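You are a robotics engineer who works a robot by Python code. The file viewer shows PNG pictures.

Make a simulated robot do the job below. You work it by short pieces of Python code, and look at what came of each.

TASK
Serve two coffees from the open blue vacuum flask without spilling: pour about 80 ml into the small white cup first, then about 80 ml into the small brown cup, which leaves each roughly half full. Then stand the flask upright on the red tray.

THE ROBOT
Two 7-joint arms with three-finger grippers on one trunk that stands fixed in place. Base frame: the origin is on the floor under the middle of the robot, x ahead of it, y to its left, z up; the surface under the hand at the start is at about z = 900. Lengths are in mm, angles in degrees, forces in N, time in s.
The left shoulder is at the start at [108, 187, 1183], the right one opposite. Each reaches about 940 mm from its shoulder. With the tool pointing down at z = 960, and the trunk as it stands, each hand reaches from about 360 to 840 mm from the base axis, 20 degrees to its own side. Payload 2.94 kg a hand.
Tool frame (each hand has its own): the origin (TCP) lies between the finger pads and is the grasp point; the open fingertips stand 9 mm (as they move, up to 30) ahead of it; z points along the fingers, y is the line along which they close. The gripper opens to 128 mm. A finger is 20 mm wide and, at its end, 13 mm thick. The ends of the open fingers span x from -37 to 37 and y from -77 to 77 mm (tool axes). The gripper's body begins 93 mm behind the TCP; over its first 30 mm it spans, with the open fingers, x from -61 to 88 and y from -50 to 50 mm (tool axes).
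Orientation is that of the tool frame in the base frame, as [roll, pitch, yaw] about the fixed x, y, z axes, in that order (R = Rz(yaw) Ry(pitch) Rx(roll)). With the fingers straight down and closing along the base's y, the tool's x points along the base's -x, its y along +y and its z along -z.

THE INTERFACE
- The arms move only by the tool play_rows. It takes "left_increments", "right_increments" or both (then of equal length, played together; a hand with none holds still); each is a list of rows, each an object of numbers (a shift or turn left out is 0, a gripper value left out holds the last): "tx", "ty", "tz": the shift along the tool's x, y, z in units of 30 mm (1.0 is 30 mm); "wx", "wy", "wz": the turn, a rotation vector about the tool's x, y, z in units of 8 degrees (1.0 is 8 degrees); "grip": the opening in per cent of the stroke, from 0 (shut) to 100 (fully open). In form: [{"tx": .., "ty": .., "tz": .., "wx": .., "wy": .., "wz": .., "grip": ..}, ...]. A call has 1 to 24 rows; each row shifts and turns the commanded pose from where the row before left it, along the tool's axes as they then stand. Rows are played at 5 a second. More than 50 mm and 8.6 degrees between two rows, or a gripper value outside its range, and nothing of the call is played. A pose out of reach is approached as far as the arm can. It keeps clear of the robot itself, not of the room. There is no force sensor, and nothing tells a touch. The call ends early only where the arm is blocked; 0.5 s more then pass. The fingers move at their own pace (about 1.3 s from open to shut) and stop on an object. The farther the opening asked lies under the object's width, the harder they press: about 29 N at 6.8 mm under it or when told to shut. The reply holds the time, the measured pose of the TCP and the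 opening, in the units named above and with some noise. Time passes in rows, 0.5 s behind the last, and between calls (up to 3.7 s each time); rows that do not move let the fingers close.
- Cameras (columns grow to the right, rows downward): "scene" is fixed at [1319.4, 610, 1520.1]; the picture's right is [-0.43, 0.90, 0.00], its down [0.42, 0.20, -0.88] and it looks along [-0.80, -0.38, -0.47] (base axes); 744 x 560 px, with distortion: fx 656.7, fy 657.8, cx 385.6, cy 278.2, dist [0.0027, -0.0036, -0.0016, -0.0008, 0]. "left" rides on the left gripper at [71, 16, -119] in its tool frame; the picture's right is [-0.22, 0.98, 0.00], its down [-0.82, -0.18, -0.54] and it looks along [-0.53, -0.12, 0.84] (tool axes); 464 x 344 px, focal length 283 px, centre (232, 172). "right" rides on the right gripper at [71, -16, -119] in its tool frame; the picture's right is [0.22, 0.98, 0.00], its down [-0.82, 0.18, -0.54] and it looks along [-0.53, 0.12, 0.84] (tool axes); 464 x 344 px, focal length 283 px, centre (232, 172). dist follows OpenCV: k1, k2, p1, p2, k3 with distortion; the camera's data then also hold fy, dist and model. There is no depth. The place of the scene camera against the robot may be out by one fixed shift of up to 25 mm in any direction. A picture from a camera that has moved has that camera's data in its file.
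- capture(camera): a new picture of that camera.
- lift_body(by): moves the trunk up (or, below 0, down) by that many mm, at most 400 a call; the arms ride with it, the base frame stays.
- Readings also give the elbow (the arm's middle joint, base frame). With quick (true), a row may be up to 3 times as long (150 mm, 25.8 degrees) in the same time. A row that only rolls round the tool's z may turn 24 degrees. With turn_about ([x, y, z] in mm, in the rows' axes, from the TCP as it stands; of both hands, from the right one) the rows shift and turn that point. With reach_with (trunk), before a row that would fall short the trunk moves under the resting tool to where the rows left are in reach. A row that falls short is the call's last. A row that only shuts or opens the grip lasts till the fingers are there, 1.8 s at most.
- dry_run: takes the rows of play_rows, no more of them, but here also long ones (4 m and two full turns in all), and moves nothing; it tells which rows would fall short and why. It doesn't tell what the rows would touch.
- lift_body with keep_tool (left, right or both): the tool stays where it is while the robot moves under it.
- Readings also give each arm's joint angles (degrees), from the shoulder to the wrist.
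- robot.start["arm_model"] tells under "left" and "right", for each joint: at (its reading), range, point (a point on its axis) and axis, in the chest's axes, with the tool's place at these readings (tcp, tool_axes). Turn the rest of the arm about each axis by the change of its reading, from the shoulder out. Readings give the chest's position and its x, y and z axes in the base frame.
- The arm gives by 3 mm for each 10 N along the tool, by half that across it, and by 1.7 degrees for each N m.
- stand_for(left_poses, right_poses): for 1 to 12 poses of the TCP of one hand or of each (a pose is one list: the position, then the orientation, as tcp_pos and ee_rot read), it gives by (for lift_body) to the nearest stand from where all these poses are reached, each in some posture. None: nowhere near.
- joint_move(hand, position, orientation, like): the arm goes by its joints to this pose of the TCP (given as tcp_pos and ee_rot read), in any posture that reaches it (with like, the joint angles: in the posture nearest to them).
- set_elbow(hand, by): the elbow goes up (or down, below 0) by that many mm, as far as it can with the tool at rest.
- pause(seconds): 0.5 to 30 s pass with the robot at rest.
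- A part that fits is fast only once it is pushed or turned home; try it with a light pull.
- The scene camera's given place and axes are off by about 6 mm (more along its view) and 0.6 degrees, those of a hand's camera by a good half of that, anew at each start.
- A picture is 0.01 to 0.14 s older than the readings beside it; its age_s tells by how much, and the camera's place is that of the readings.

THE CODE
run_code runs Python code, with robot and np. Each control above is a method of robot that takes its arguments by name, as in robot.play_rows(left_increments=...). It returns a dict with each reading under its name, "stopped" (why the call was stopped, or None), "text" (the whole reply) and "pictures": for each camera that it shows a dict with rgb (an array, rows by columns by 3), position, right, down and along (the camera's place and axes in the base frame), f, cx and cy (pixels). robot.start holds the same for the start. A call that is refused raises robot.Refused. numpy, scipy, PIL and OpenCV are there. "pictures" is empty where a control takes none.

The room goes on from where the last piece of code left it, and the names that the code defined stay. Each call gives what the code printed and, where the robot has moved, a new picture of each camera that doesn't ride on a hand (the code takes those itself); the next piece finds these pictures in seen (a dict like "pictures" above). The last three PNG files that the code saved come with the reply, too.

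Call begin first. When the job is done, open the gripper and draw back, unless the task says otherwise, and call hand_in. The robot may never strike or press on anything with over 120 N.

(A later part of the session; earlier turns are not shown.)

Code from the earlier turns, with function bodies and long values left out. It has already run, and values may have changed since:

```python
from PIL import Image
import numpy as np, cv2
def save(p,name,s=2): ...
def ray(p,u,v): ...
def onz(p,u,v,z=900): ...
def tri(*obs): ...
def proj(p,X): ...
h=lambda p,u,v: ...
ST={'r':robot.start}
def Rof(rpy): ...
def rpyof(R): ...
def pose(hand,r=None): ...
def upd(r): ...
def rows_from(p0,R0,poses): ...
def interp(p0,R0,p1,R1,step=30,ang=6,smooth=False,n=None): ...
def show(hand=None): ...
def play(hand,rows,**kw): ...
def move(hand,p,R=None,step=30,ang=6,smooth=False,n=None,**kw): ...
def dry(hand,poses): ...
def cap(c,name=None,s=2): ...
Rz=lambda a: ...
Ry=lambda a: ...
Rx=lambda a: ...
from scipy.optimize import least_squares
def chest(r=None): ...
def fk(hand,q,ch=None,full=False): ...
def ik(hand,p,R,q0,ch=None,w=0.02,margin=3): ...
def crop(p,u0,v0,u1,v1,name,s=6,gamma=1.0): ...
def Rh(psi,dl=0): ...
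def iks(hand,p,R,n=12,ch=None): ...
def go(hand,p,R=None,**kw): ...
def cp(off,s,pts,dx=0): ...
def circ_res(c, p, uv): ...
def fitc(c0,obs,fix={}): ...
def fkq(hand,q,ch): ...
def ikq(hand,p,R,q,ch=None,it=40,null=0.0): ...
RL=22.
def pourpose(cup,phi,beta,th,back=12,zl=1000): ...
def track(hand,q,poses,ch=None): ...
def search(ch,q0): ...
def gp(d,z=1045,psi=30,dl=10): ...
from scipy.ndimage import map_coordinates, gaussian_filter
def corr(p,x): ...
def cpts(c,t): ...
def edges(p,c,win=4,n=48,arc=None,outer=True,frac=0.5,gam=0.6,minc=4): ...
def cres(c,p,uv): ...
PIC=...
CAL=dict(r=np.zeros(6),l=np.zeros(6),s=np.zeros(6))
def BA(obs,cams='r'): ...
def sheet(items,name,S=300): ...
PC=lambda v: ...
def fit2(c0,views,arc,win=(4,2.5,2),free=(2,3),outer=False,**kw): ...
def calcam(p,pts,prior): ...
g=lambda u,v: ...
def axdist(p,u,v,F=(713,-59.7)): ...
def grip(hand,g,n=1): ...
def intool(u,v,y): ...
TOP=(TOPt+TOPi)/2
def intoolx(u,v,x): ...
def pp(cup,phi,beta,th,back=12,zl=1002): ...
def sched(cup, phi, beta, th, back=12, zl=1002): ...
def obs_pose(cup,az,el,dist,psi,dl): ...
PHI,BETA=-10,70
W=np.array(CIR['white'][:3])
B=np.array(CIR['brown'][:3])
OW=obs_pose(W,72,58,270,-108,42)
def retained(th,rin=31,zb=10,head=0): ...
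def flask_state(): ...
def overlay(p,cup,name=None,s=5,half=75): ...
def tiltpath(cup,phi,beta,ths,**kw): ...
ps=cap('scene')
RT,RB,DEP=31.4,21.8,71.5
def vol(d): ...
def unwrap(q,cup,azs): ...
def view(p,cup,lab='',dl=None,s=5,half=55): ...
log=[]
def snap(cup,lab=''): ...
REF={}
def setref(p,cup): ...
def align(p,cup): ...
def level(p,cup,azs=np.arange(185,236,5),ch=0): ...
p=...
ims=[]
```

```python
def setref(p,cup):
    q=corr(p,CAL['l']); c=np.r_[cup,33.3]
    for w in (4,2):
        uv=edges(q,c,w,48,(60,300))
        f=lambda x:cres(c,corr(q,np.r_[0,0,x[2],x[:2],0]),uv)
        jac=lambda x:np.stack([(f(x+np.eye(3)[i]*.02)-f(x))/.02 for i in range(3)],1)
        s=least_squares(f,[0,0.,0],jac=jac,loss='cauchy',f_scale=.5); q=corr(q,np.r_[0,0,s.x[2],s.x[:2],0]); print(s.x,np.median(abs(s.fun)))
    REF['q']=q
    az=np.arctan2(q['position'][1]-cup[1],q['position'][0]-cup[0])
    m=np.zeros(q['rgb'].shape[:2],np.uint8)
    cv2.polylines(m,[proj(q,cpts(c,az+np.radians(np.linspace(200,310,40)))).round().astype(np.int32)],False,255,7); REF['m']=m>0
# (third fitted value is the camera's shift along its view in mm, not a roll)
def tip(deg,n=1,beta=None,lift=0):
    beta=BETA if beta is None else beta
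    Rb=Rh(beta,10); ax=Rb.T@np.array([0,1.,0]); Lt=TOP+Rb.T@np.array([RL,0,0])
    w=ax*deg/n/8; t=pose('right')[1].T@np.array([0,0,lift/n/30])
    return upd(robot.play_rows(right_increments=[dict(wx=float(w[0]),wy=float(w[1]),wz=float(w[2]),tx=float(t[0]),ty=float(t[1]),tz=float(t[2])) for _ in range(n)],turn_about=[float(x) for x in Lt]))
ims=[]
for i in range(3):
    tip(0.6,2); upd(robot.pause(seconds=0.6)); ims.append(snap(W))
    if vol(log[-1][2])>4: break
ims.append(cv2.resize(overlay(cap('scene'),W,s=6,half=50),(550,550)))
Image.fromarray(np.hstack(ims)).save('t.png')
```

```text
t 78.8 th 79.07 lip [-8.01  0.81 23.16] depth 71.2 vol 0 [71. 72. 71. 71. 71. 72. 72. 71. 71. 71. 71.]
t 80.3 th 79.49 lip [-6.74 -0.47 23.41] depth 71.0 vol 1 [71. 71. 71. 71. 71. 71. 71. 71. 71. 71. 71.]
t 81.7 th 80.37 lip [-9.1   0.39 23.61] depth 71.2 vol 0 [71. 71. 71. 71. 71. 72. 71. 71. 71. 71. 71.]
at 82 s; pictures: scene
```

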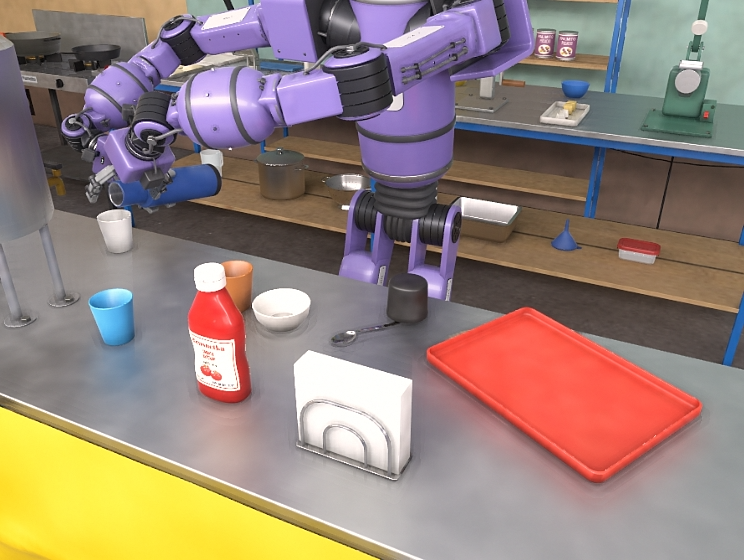

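View /workdir/runs/start0/t.png

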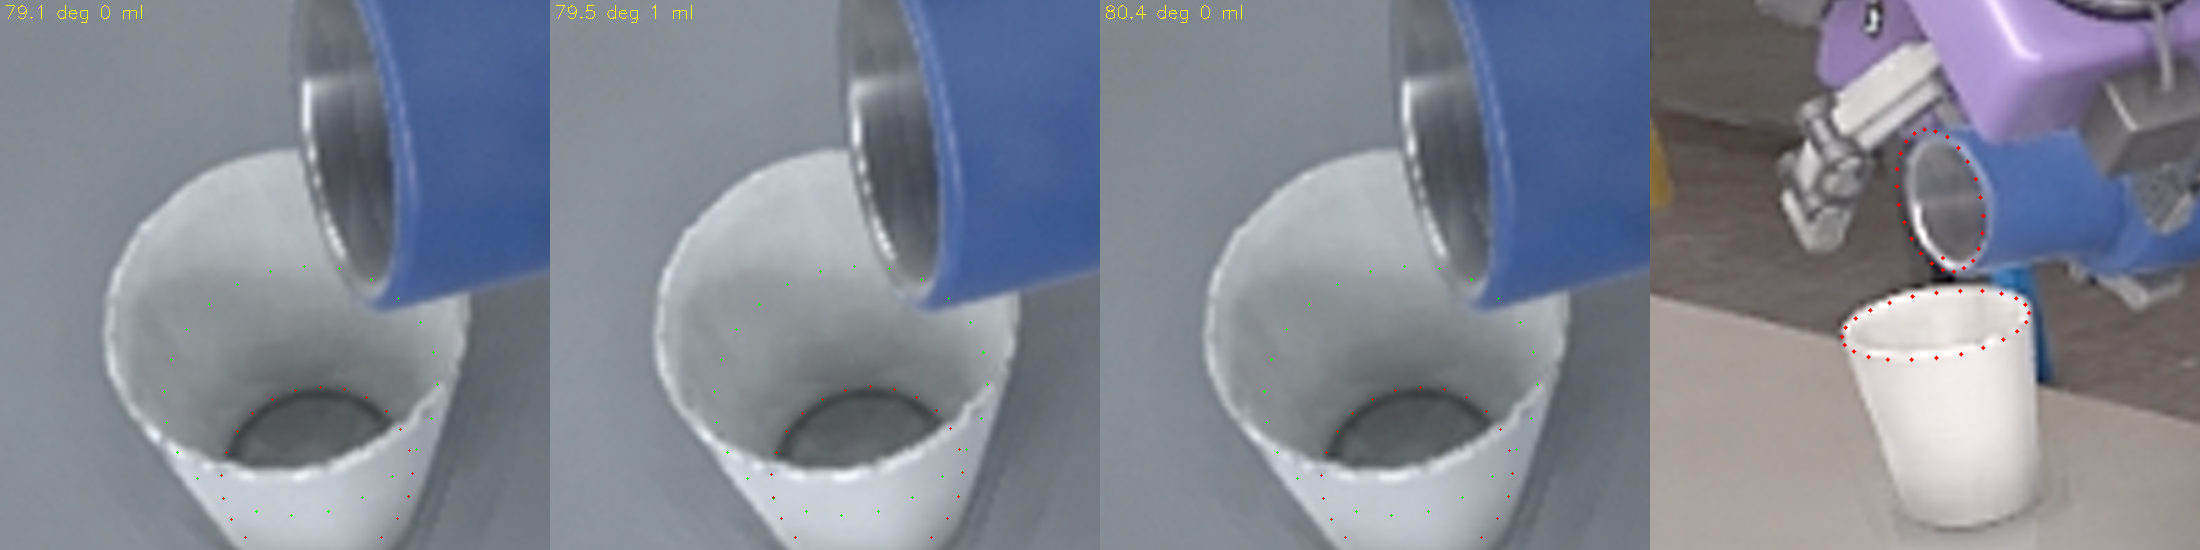

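```python
def grid(ims,name='t.png',k=3):
    ims=[cv2.resize(i,(550,550)) for i in ims]; k=min(k,len(ims))
    while len(ims)%k: ims.append(np.zeros_like(ims[0]))
    Image.fromarray(np.vstack([np.hstack(ims[i:i+k]) for i in range(0,len(ims),k)])).save(name)
ims=[]
for i in range(2):
    tip(0.6,2); upd(robot.pause(seconds=0.6)); ims.append(snap(W))
    if vol(log[-1][2])>4: break
ims.append(overlay(cap('scene'),W,s=6,half=50)); grid(ims)
```

```text
t 83.0 th 81.01 lip [-7.47  0.11 23.13] depth 71.0 vol 1 [71. 71. 71. 71. 71. 71. 71. 71. 71. 71. 71.]
t 85.2 th 81.52 lip [-7.35 -0.27 24.29] depth 71.2 vol 0 [71. 71. 72. 73. 72. 71. 71. 71. 71. 70. 70.]
at 86 s; pictures: scene, t.png
```

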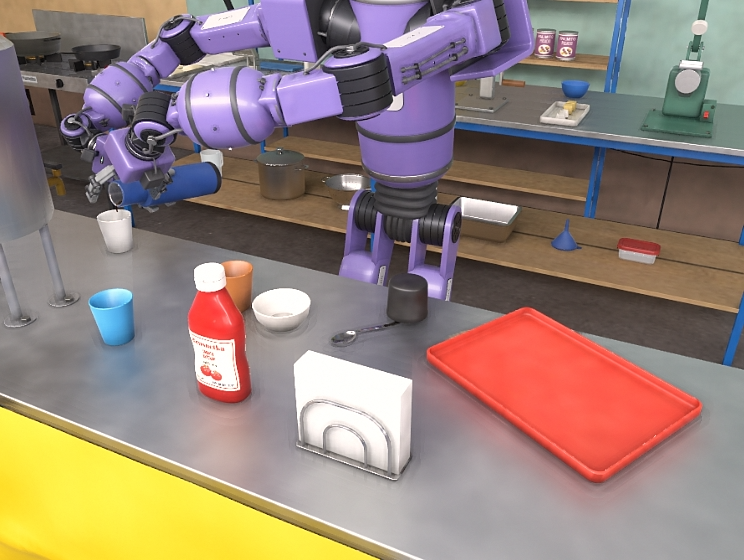

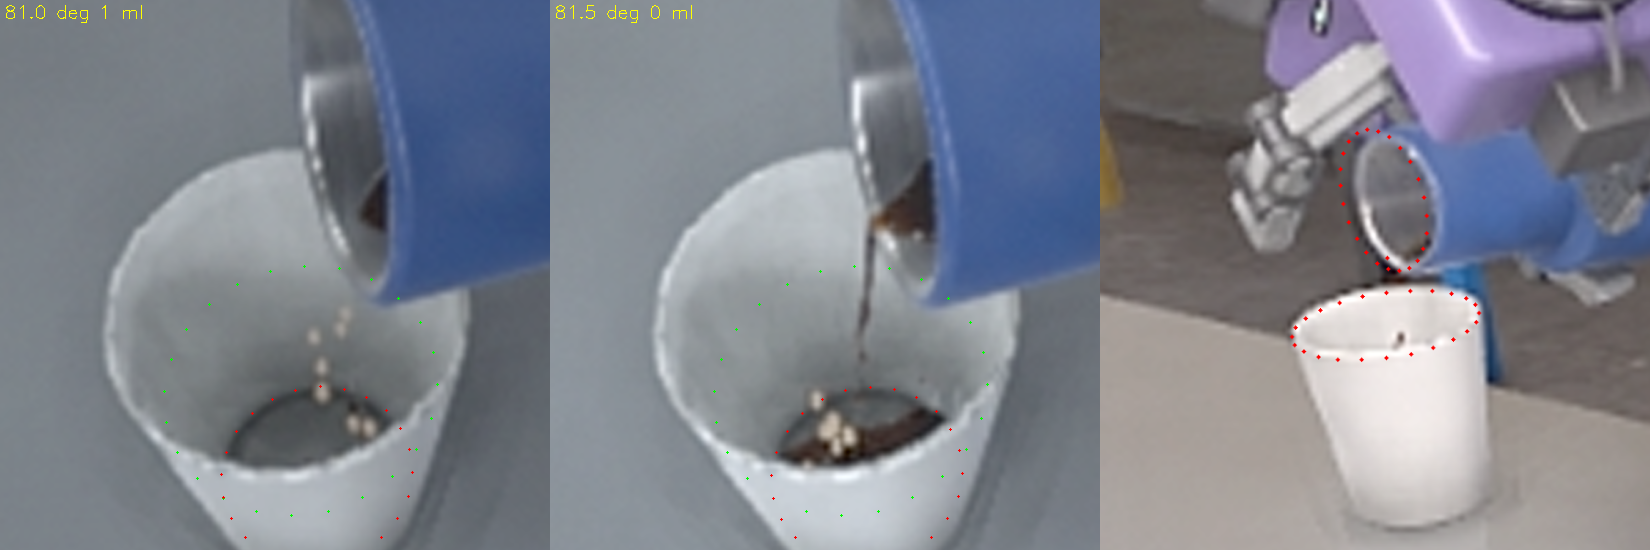

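```python
ims=[snap(W)]
tip(1.2,6); ims.append(snap(W))
for i in range(4):
    upd(robot.pause(seconds=0.8)); ims.append(snap(W))
grid(ims)
```

```text
t 85.2 th 81.52 lip [-7.35 -0.27 24.29] depth 66.0 vol 8 [66. 66. 66. 66. 66. 66. 66. 66. 66. 66. 66.]
t 92.2 th 82.80 lip [-7.25  1.62 23.57] depth 63.0 vol 13 [68. 70. 61. 61. 62. 62. 74. 74. 63. 63. 62.]
t 93.8 th 82.70 lip [-7.26  1.41 23.67] depth 57.0 vol 24 [57. 58. 58. 57. 57. 57. 56. 56. 56. 56. 57.]
t 95.3 th 82.70 lip [-7.26  1.41 23.67] depth 52.8 vol 31 [54. 53. 53. 53. 53. 53. 52. 52. 52. 52. 52.]
t 96.9 th 82.70 lip [-7.26  1.41 23.77] depth 48.8 vol 39 [74. 74. 48. 49. 49. 49. 48. 49. 49. 50. 50.]
t 98.4 th 82.70 lip [-7.23  1.61 23.77] depth 47.5 vol 41 [48. 48. 48. 67. 48. 47. 48. 48. 48. 48. 48.]
at 99 s; pictures: scene, t.png
```

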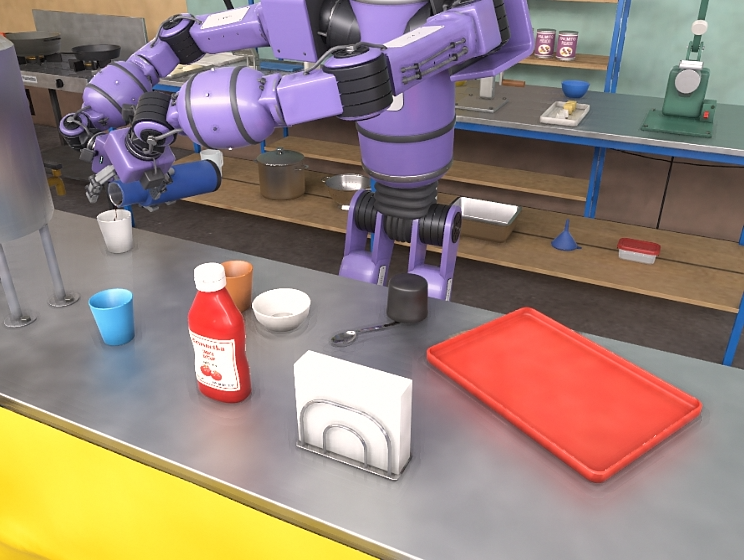

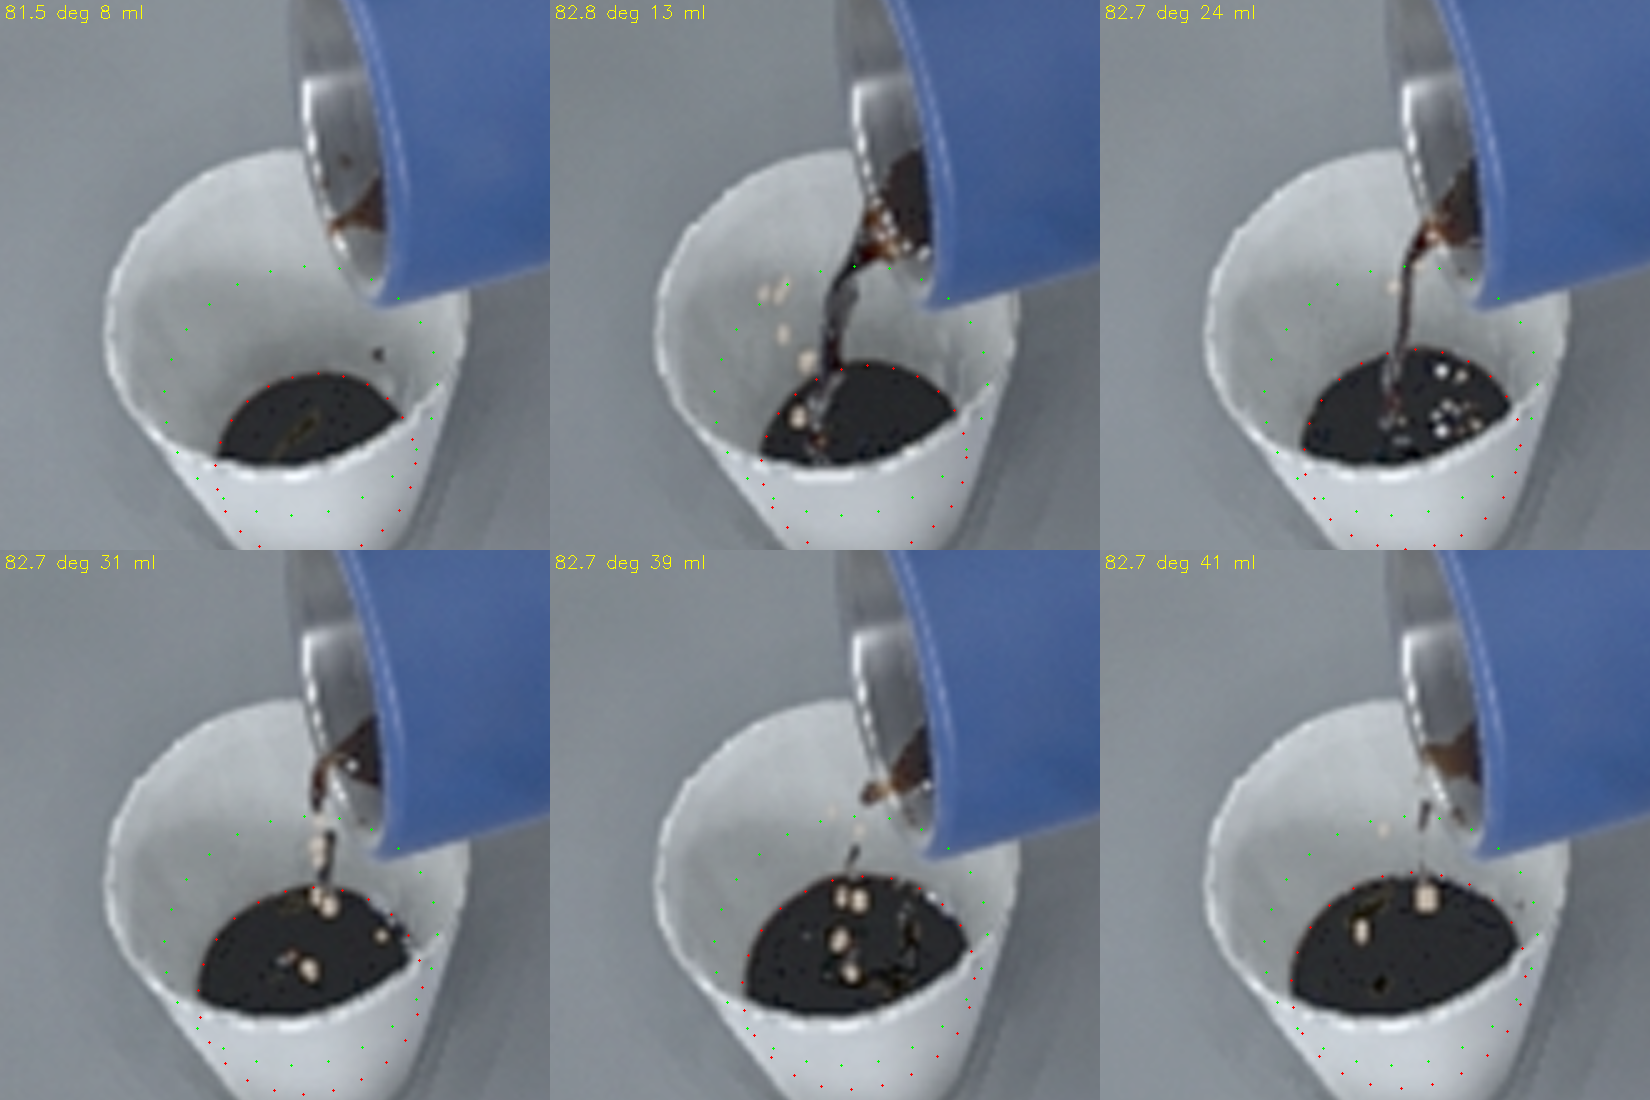

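```python
ims=[snap(W)]
tip(0.9,6); ims.append(snap(W))
for i in range(4):
    upd(robot.pause(seconds=1.0)); ims.append(snap(W))
    if vol(log[-1][2])>77: tip(-2,3); break
grid(ims)
```

```text
t 98.4 th 82.70 lip [-7.23  1.61 23.77] depth 45.2 vol 46 [45. 46. 44. 44. 45. 45. 46. 45. 44. 45. 49.]
t 104.8 th 83.64 lip [-7.68  0.35 23.69] depth 43.2 vol 50 [50. 44. 44. 44. 42. 42. 43. 42. 42. 43. 46.]
t 106.5 th 83.64 lip [-7.68  0.45 23.59] depth 39.0 vol 59 [39. 58. 39. 39. 72. 40. 39. 39. 39. 38. 38.]
t 108.4 th 83.64 lip [-7.68  0.35 23.59] depth 36.5 vol 64 [36. 58. 57. 36. 36. 36. 36. 36. 36. 38. 38.]
t 110.2 th 83.64 lip [-7.68  0.35 23.59] depth 34.5 vol 69 [35. 35. 34. 35. 35. 34. 34. 34. 34. 34. 36.]
t 111.9 th 83.64 lip [-7.68  0.35 23.59] depth 32.5 vol 73 [32. 32. 32. 32. 33. 32. 33. 32. 33. 33. 33.]
at 112 s; pictures: scene, t.png
```

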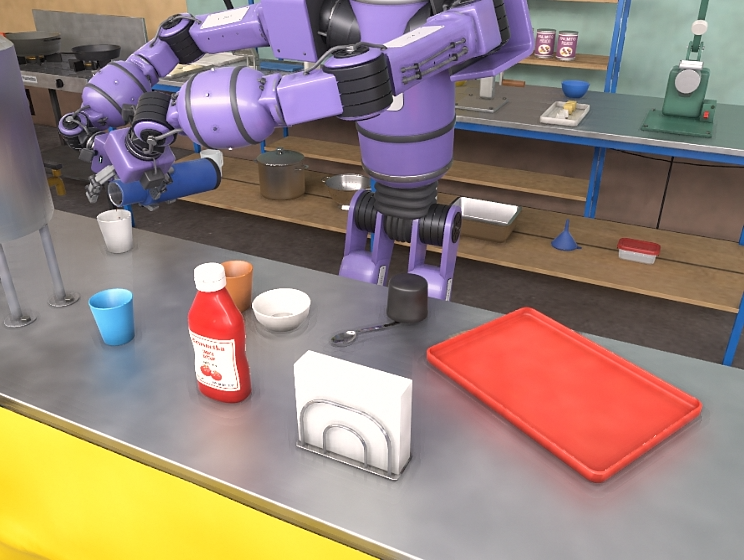

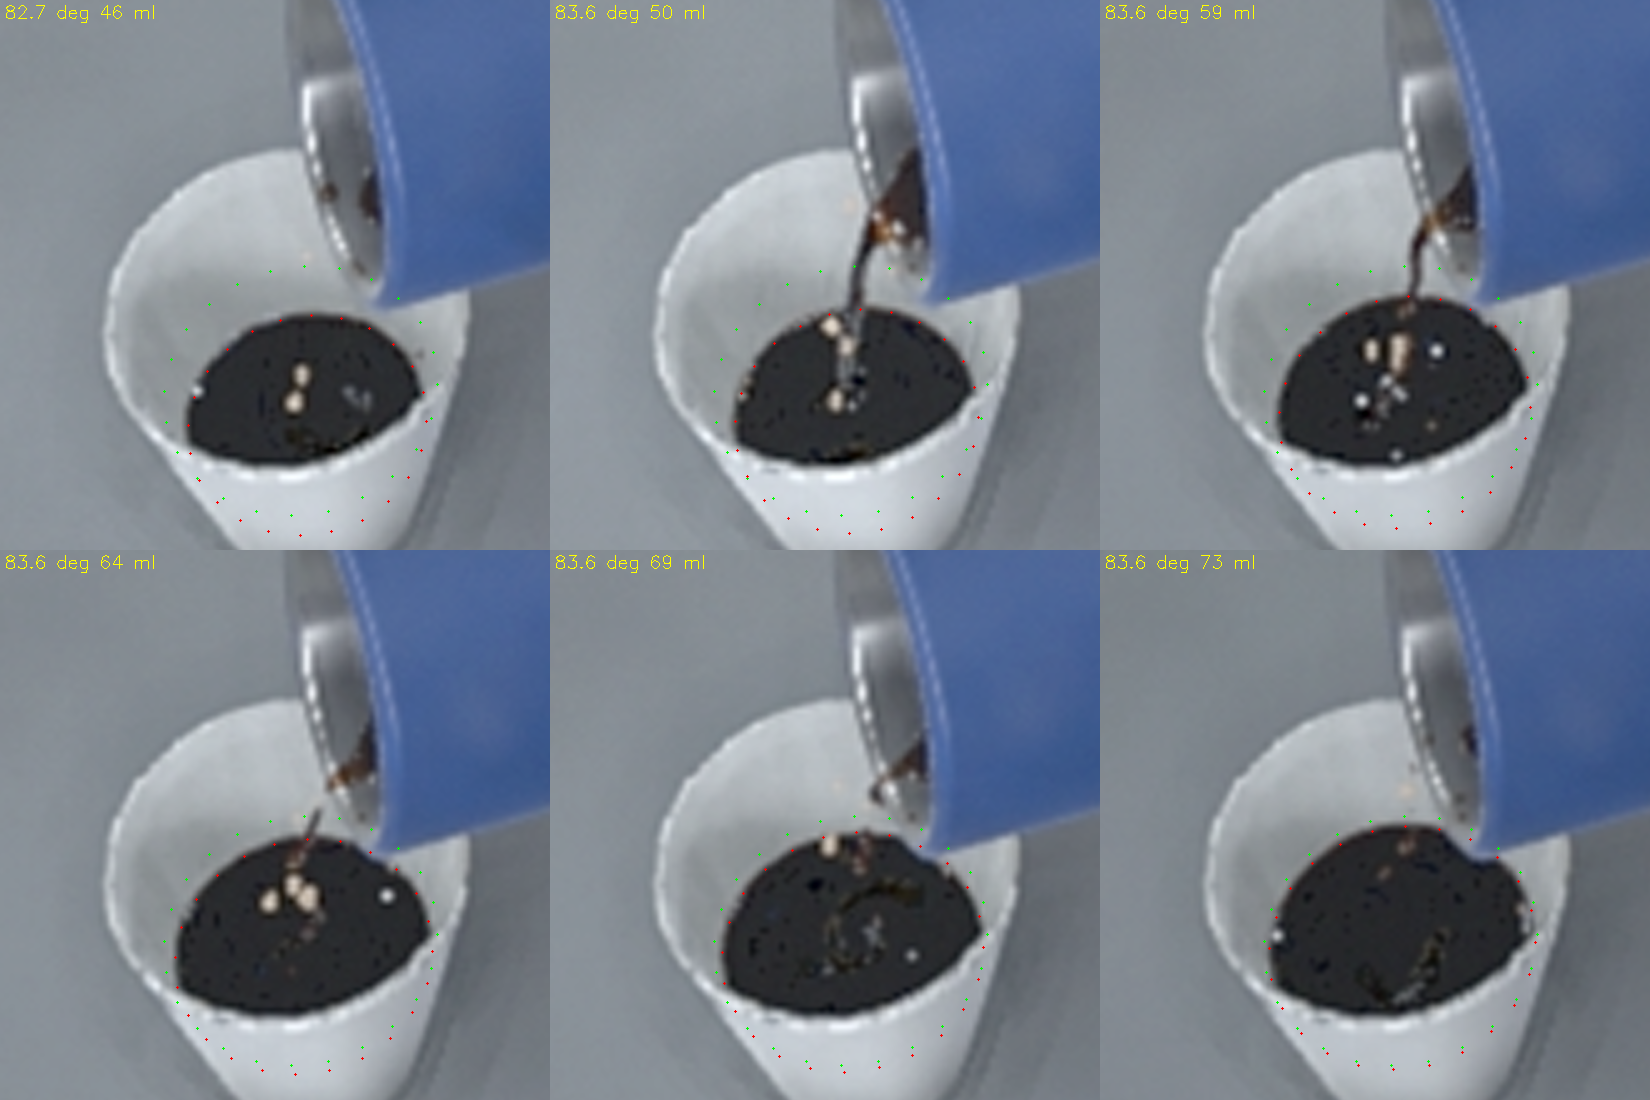

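```python
ims=[snap(W)]
if vol(log[-1][2])<78.5:
    tip(0.15,2); ims.append(snap(W))
    for i in range(5):
        if vol(log[-1][2])>=79: break
        upd(robot.pause(seconds=0.6)); ims.append(snap(W))
tip(-4,6); upd(robot.pause(seconds=2)); ims.append(snap(W))
grid(ims[-6:])
```

```text
t 111.9 th 83.64 lip [-7.68  0.35 23.59] depth 31.5 vol 76 [32. 32. 32. 32. 31. 31. 32. 32. 33. 33. 32.]
t 117.3 th 83.64 lip [-7.68  0.35 23.59] depth 30.2 vol 79 [30. 30. 30. 30. 30. 30. 30. 30. 32. 31. 31.]
t 118.8 th 83.64 lip [-7.68  0.35 23.59] depth 30.2 vol 79 [30. 30. 30. 30. 30. 30. 30. 30. 30. 31. 31.]
t 120.5 th 83.64 lip [-7.68  0.35 23.59] depth 29.5 vol 80 [30. 29. 29. 29. 30. 29. 30. 29. 30. 30. 31.]
t 125.3 th 79.89 lip [-8.19  0.75 23.9 ] depth 27.5 vol 85 [27. 27. 27. 27. 26. 28. 28. 28. 28. 28. 28.]
at 125 s; pictures: scene, t.png
```

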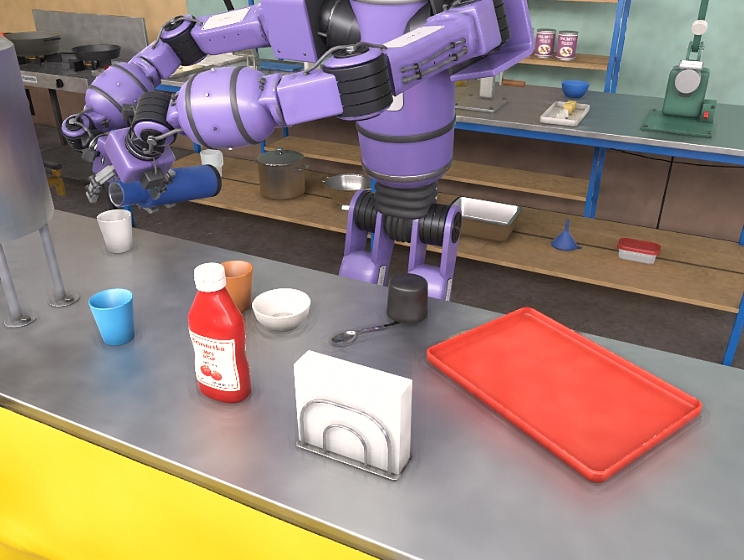

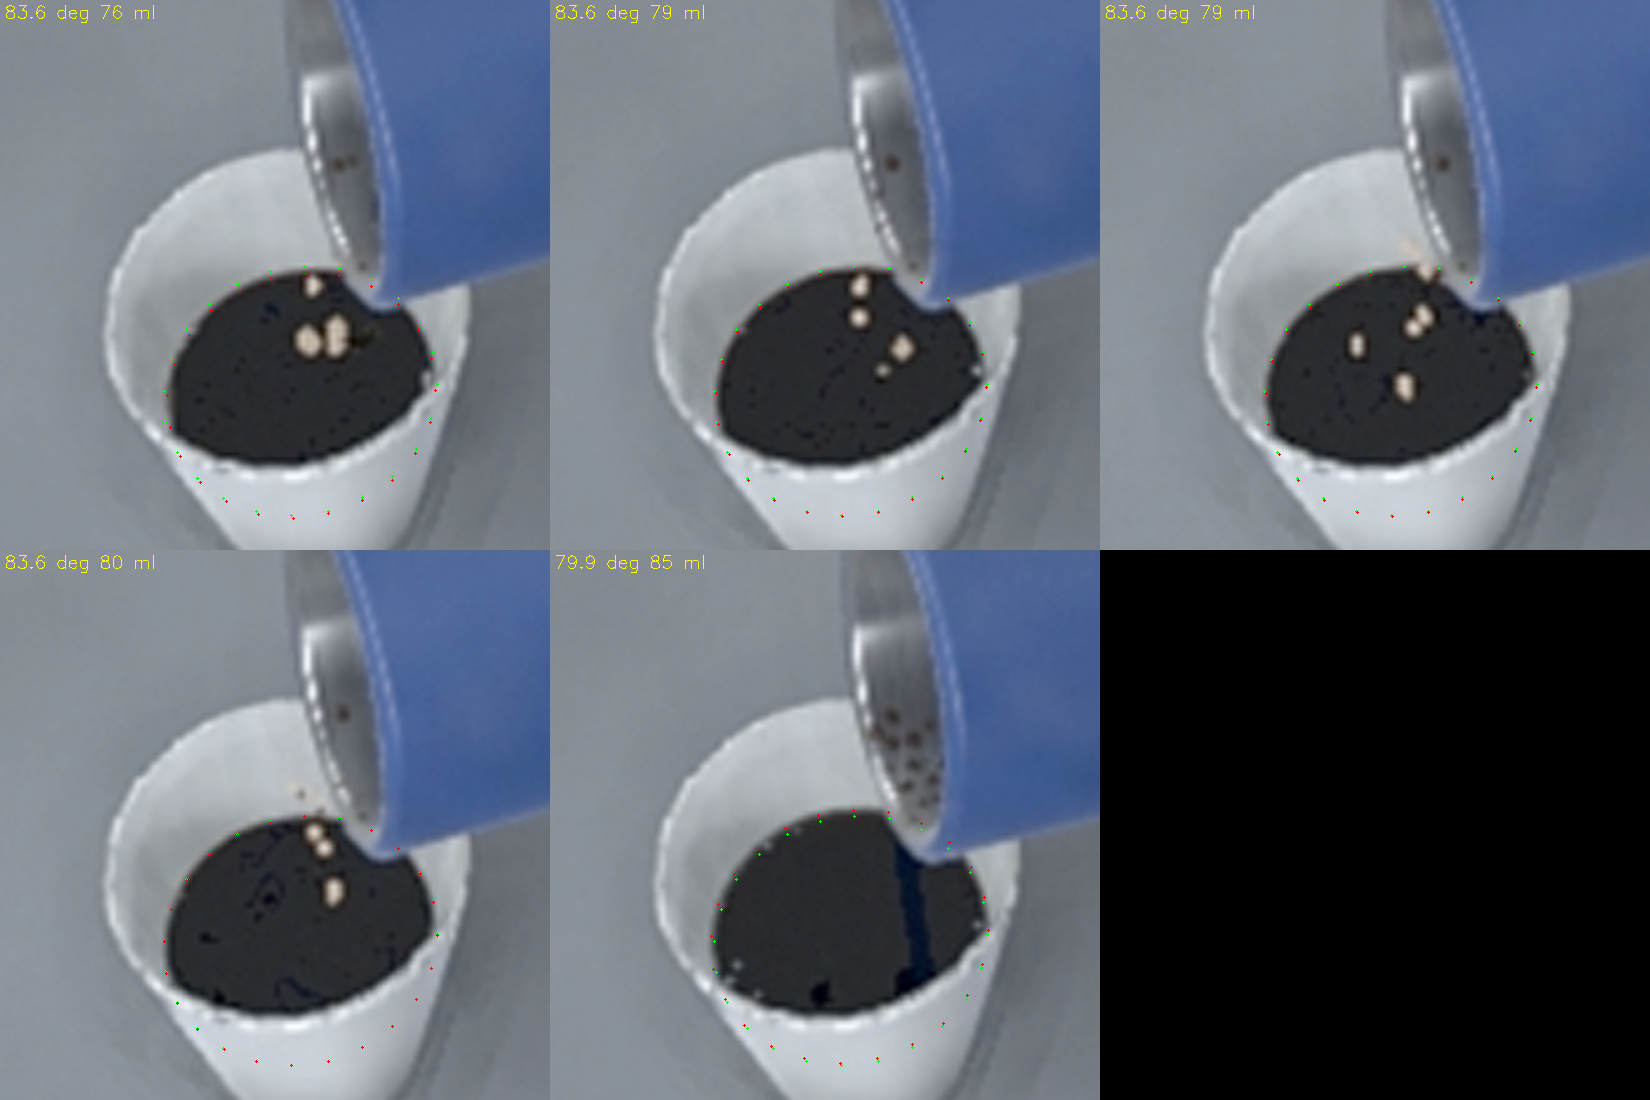

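```python
tiltpath(W,PHI,BETA,np.linspace(80,70,9)[1:],back=8,zl=1000); upd(robot.pause(seconds=0.8))
s=np.linspace(0,1,25)[1:]; tiltpath(W,PHI,BETA,70*(1-s*s*(3-2*s)),back=8,zl=1000); show('right')
im=snap(W); PIC['pl10']=log[-1][3]; save(PIC['pl10'],'l.png'); grid([im,overlay(cap('scene'),W,s=6,half=50)])
```

```text
right [276.1, -441.1, 1139.6] [179.1, -79.9, 60.9] grip 72.0 q [-36.0, 60.1, 35.6, 99.7, -27.7, 77.1, -94.1] elb [-150.0, -516.4, 1226.4]
t 133.4 chest [-9.8, -0.1, 1336.9] stopped None
t 133.4 th 0.19 lip [-129.75   40.37  278.83] depth 27.5 vol 85 [27. 27. 27. 27. 26. 28. 28. 28. 28. 28. 28.]
at 133 s; pictures: scene, l.png, t.png
```

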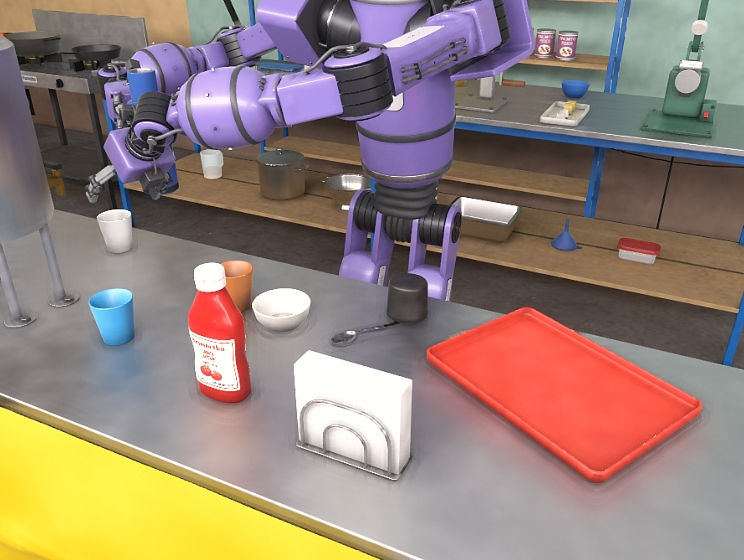

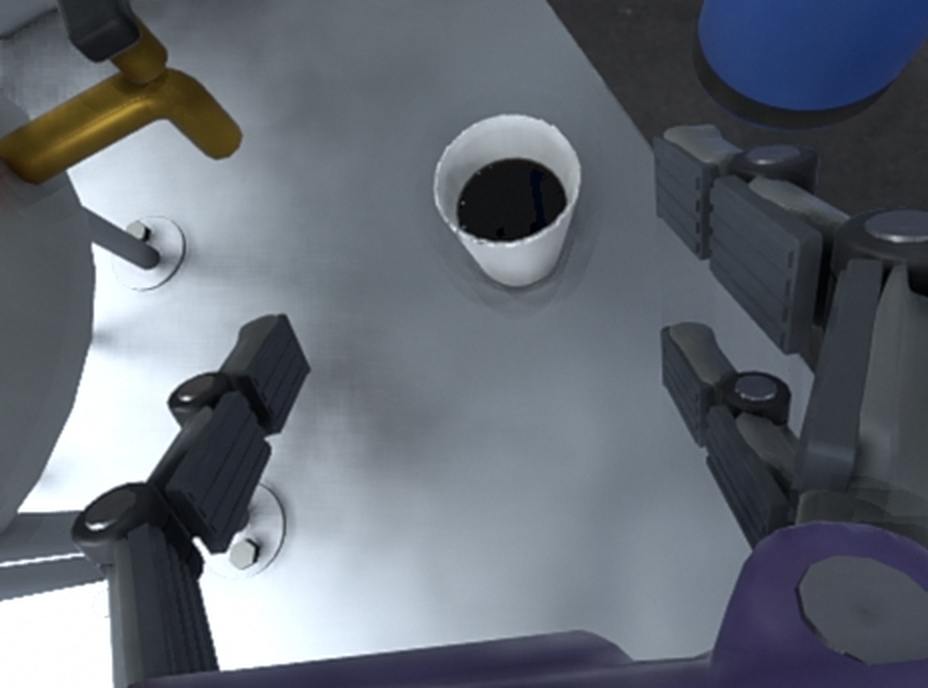

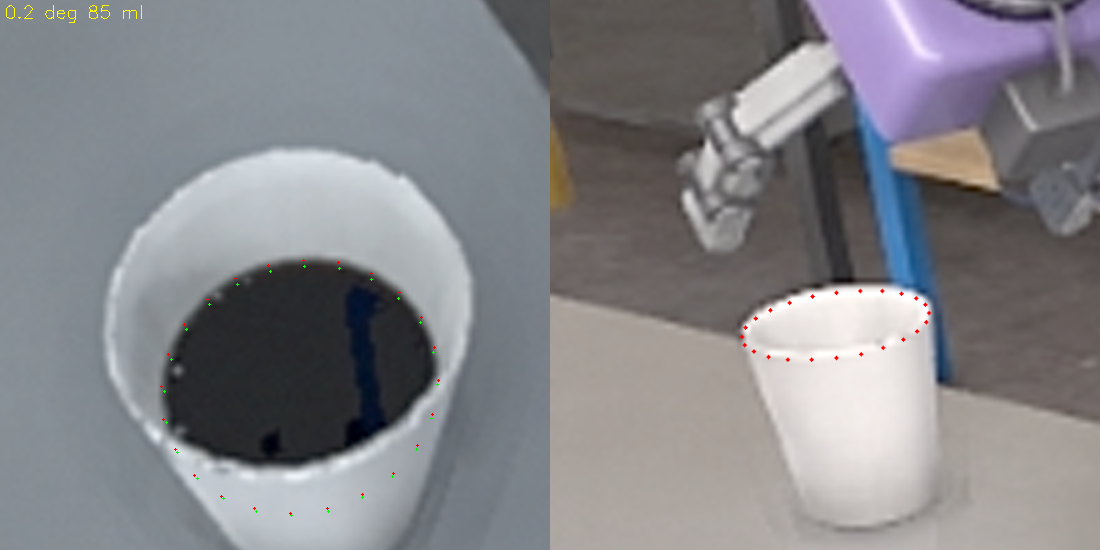

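```python
OB=obs_pose(B,95,58,265,-85,42); print(OB[0])
wp=[(OW[0]+[10,70,50],OW[1]),(np.array([480,-100,1130.]),Rh(-95,42)),OB]
print(dry('left',wp))
for w in wp: go('left',*w,step=25)
upd(robot.pause(seconds=0.6)); show(); PIC['pl11']=cap('left','l.png')
PHI,BETA=15,60
wr=[(np.array([330,-330,1145.]),Rh(65,10)),sched(B,PHI,BETA,0)]
print(wr[1][0],dry('right',wr+[sched(B,PHI,BETA,t) for t in range(10,91,10)]))
```

```text
[ 493.59   14.81 1068.71]
every row is in reach
left [493.7, 14.4, 1067.8] [179.8, -48.3, -84.9] grip 102.1 q [79.2, 66.4, -83.7, 108.6, 121.4, -31.4, 129.7] elb [292.4, 450.6, 1338.6]
right [276.3, -441.3, 1139.5] [179.3, -80.0, 60.7] grip 72.0 q [-36.0, 60.1, 35.8, 99.8, -27.6, 77.1, -94.0] elb [-151.3, -508.2, 1224.6]
t 139.2 chest [-8.8, -1.8, 1334.7] stopped None
[ 364.05 -123.44 1140.  ] every row is in reach
at 139 s; pictures: scene, l.png
```

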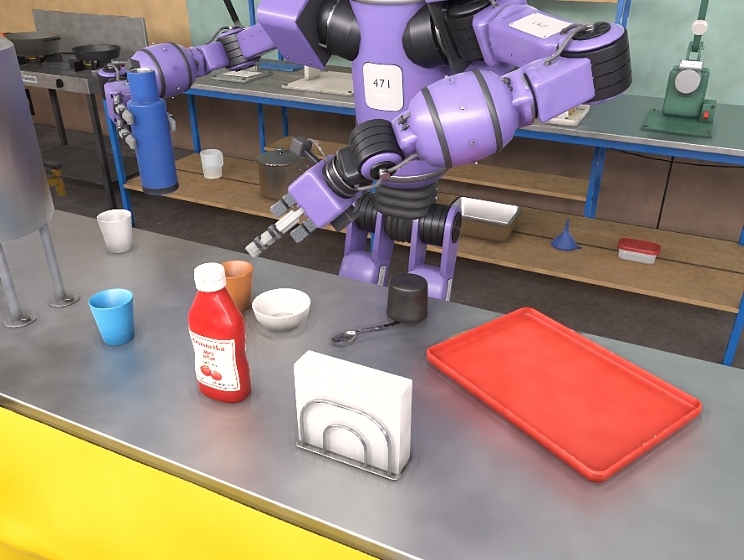

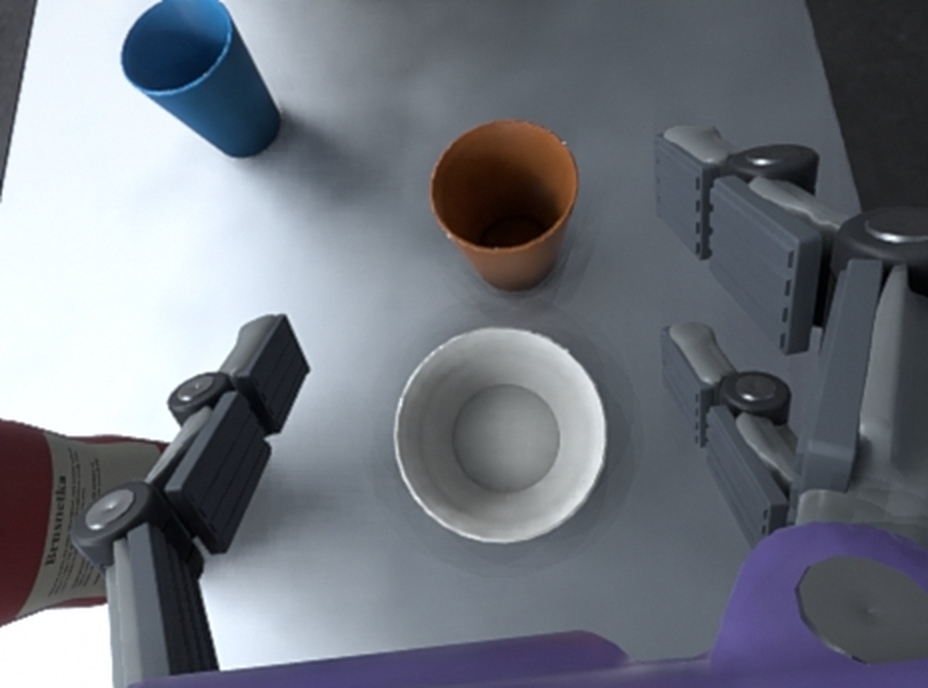

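```python
setref(PIC['pl11'],B); print(level(PIC['pl11'],B)[:2])
for w in wr:
    go('right',*w,step=25,smooth=True); show('right')
s=np.linspace(0,1,25)[1:]; tiltpath(B,PHI,BETA,60*s*s*(3-2*s),back=8,zl=1000); show('right'); print(flask_state())
p=cap('left','l.png'); ps=cap('scene')
grid([overlay(p,B,s=4,half=100),overlay(ps,B,s=4,half=100)])
```

```text
[-0.13  0.29 -0.84] 0.1580679171324419
[-0.   -0.01  0.26] 0.14379694066512444
(71.0, array([71.  , 72.  , 70.75, 71.25, 71.5 , 71.5 , 71.5 , 70.75, 70.25,
       68.5 , 70.  ]))
right [330.3, -328.9, 1144.3] [179.8, -80.0, 65.3] grip 72.0 q [-28.3, 64.6, 26.0, 113.2, -29.7, 62.2, -89.5] elb [-101.7, -529.3, 1220.9]
t 141.2 chest [-6.9, 0.8, 1334.0] stopped None
right [363.6, -122.0, 1141.4] [-179.2, -80.1, 74.2] grip 72.0 q [0.3, 69.2, -8.0, 128.7, -43.1, 37.6, -76.7] elb [22.5, -535.7, 1192.7]
t 144.3 chest [-8.1, 0.3, 1335.4] stopped None
right [368.2, -125.2, 1028.3] [-124.5, -24.5, 24.8] grip 72.0 q [33.5, 75.1, -45.6, 113.4, -49.0, 52.6, -23.5] elb [146.7, -529.5, 1243.1]
t 149.4 chest [-9.1, 0.1, 1335.6] stopped None
(np.float64(60.13931786595743), array([ 474.62,  -91.11, 1062.66]), array([ 464.06,  -94.  , 1081.74]), array([0.84, 0.23, 0.5 ]))
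at 149 s; pictures: scene, l.png, t.png
```

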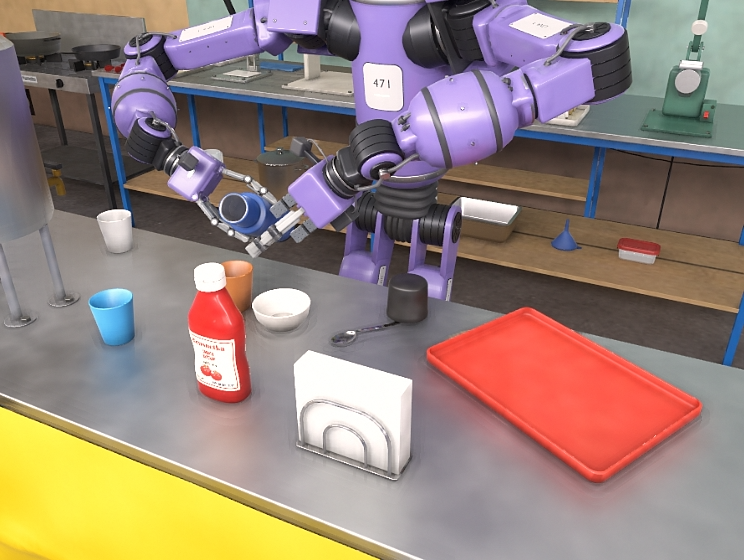

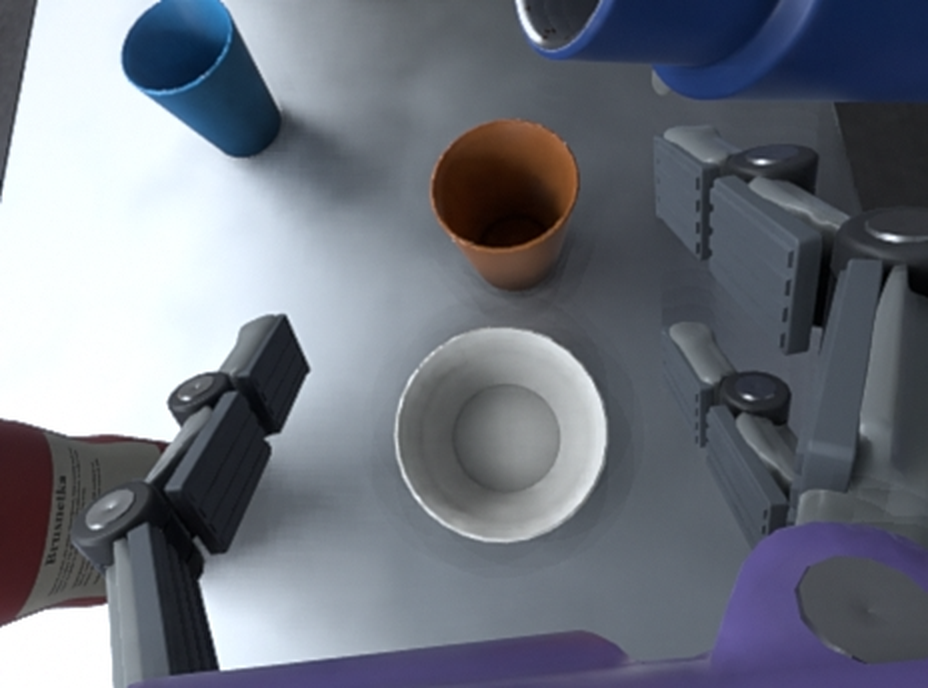

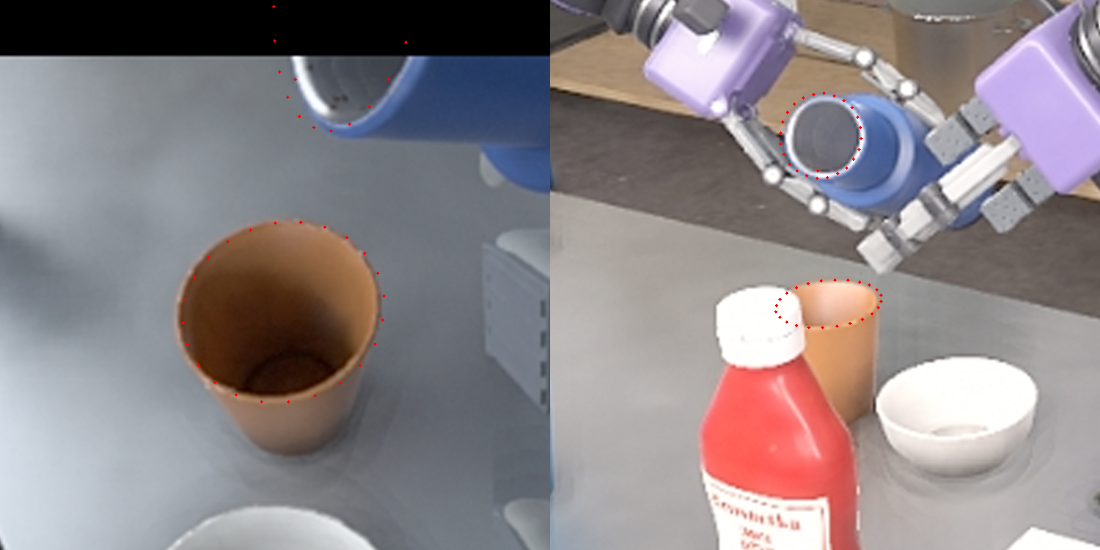

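```python
tiltpath(B,PHI,BETA,np.linspace(60,76,17)[1:],back=7,zl=999); print(flask_state())
ims=[snap(B)]
tiltpath(B,PHI,BETA,np.linspace(76,81,13)[1:],back=7,zl=999); upd(robot.pause(seconds=1)); show('right')
ims.append(snap(B)); ims.append(overlay(cap('scene'),B,s=6,half=50)); grid(ims)
```

```text
(np.float64(75.72260831802413), array([ 478.34,  -87.02, 1000.6 ]), array([ 473.09,  -88.42, 1021.92]), array([0.94, 0.25, 0.25]))
t 152.9 th 75.72 lip [-7.98 -1.32 24.22] depth 70.5 vol 2 [52. 72. 70. 72. 72. 72. 71. 70. 69. 70. 70.]
right [367.5, -121.6, 1005.7] [-120.8, -4.0, 23.5] grip 72.0 q [41.6, 69.5, -53.3, 104.2, -47.6, 63.8, -8.0] elb [186.5, -506.3, 1227.0]
t 157.4 chest [-9.0, 0.1, 1335.6] stopped None
t 157.4 th 80.94 lip [-7.36 -1.44 21.82] depth 70.8 vol 1 [71. 72. 71. 71. 72. 70. 70. 70. 70. 71. 70.]
at 157 s; pictures: scene, t.png
```

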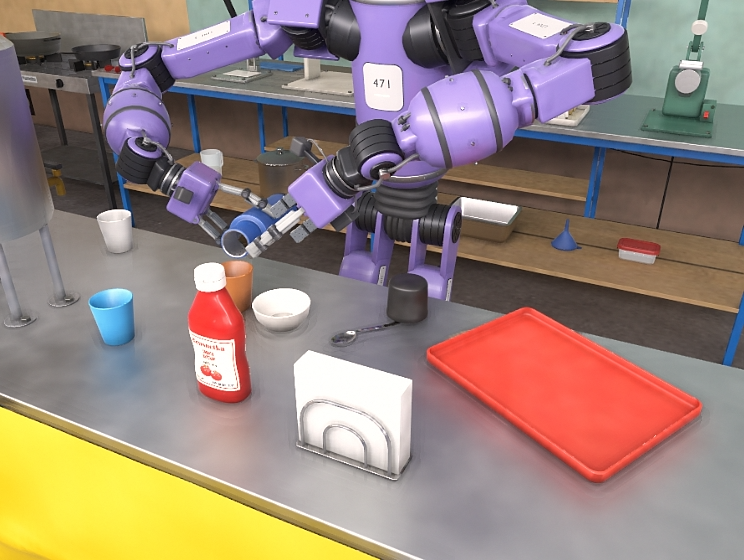

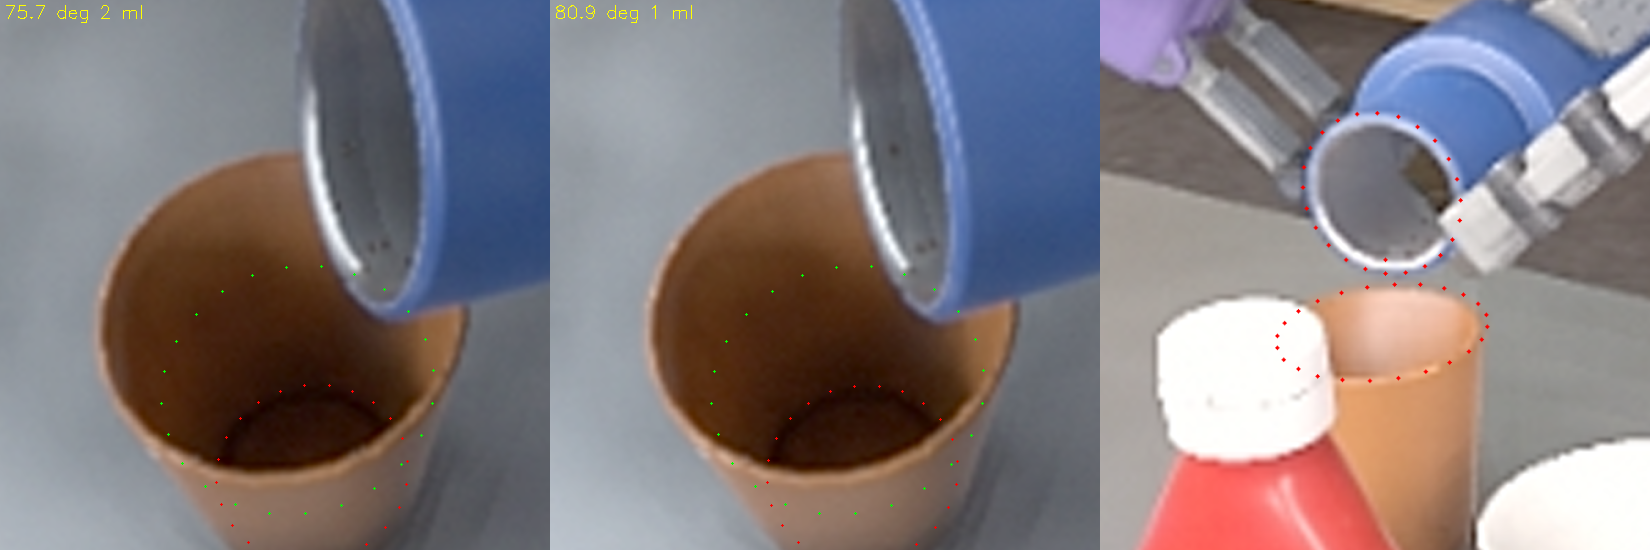

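```python
def level(p,cup,azs=np.arange(185,236,5),ch=0):
    q=align(p,cup); d,U=unwrap(q,cup,azs); dd=d[6:-6]
    if cup[1]>-200: L=U[...,0]-U[...,2]; k=25
    else: L=U[...,0]; k=20
    g=(L[:,:-12]-L[:,12:])/(np.maximum(L[:,:-12],0)+k); g[:,dd<10]=0; ds=dd[g.argmax(1)]
    return float(np.median(ds)),ds,q
ims=[]
tip(2,10); upd(robot.pause(seconds=0.8)); ims.append(snap(B))
tip(1,8); upd(robot.pause(seconds=0.8)); ims.append(snap(B))
tip(0.8,6); ims.append(snap(B))
for i in range(2):
    upd(robot.pause(seconds=1.2)); ims.append(snap(B))
ims.append(overlay(cap('scene'),B,s=6,half=50)); grid(ims)
```

```text
t 160.6 th 83.25 lip [-6.26 -0.59 22.33] depth 70.0 vol 2 [72. 70. 71. 72. 70. 70. 70. 72. 70. 70. 70.]
t 163.3 th 84.24 lip [-6.29 -0.22 21.41] depth 70.2 vol 2 [69. 29. 71. 72. 72. 71. 70. 70. 70. 68. 70.]
t 165.4 th 84.97 lip [-5.57 -1.69 21.34] depth 67.8 vol 6 [68. 68. 68. 69. 68. 68. 68. 68. 68. 67. 70.]
t 167.3 th 84.97 lip [-5.77 -1.59 21.14] depth 59.8 vol 19 [62. 61. 61. 60. 60. 60. 61. 60. 60. 60. 59.]
t 169.3 th 85.07 lip [-5.79 -1.6  20.93] depth 57.0 vol 24 [56. 57. 56. 56. 58. 58. 57. 57. 58. 57. 57.]
at 170 s; pictures: scene, t.png
```

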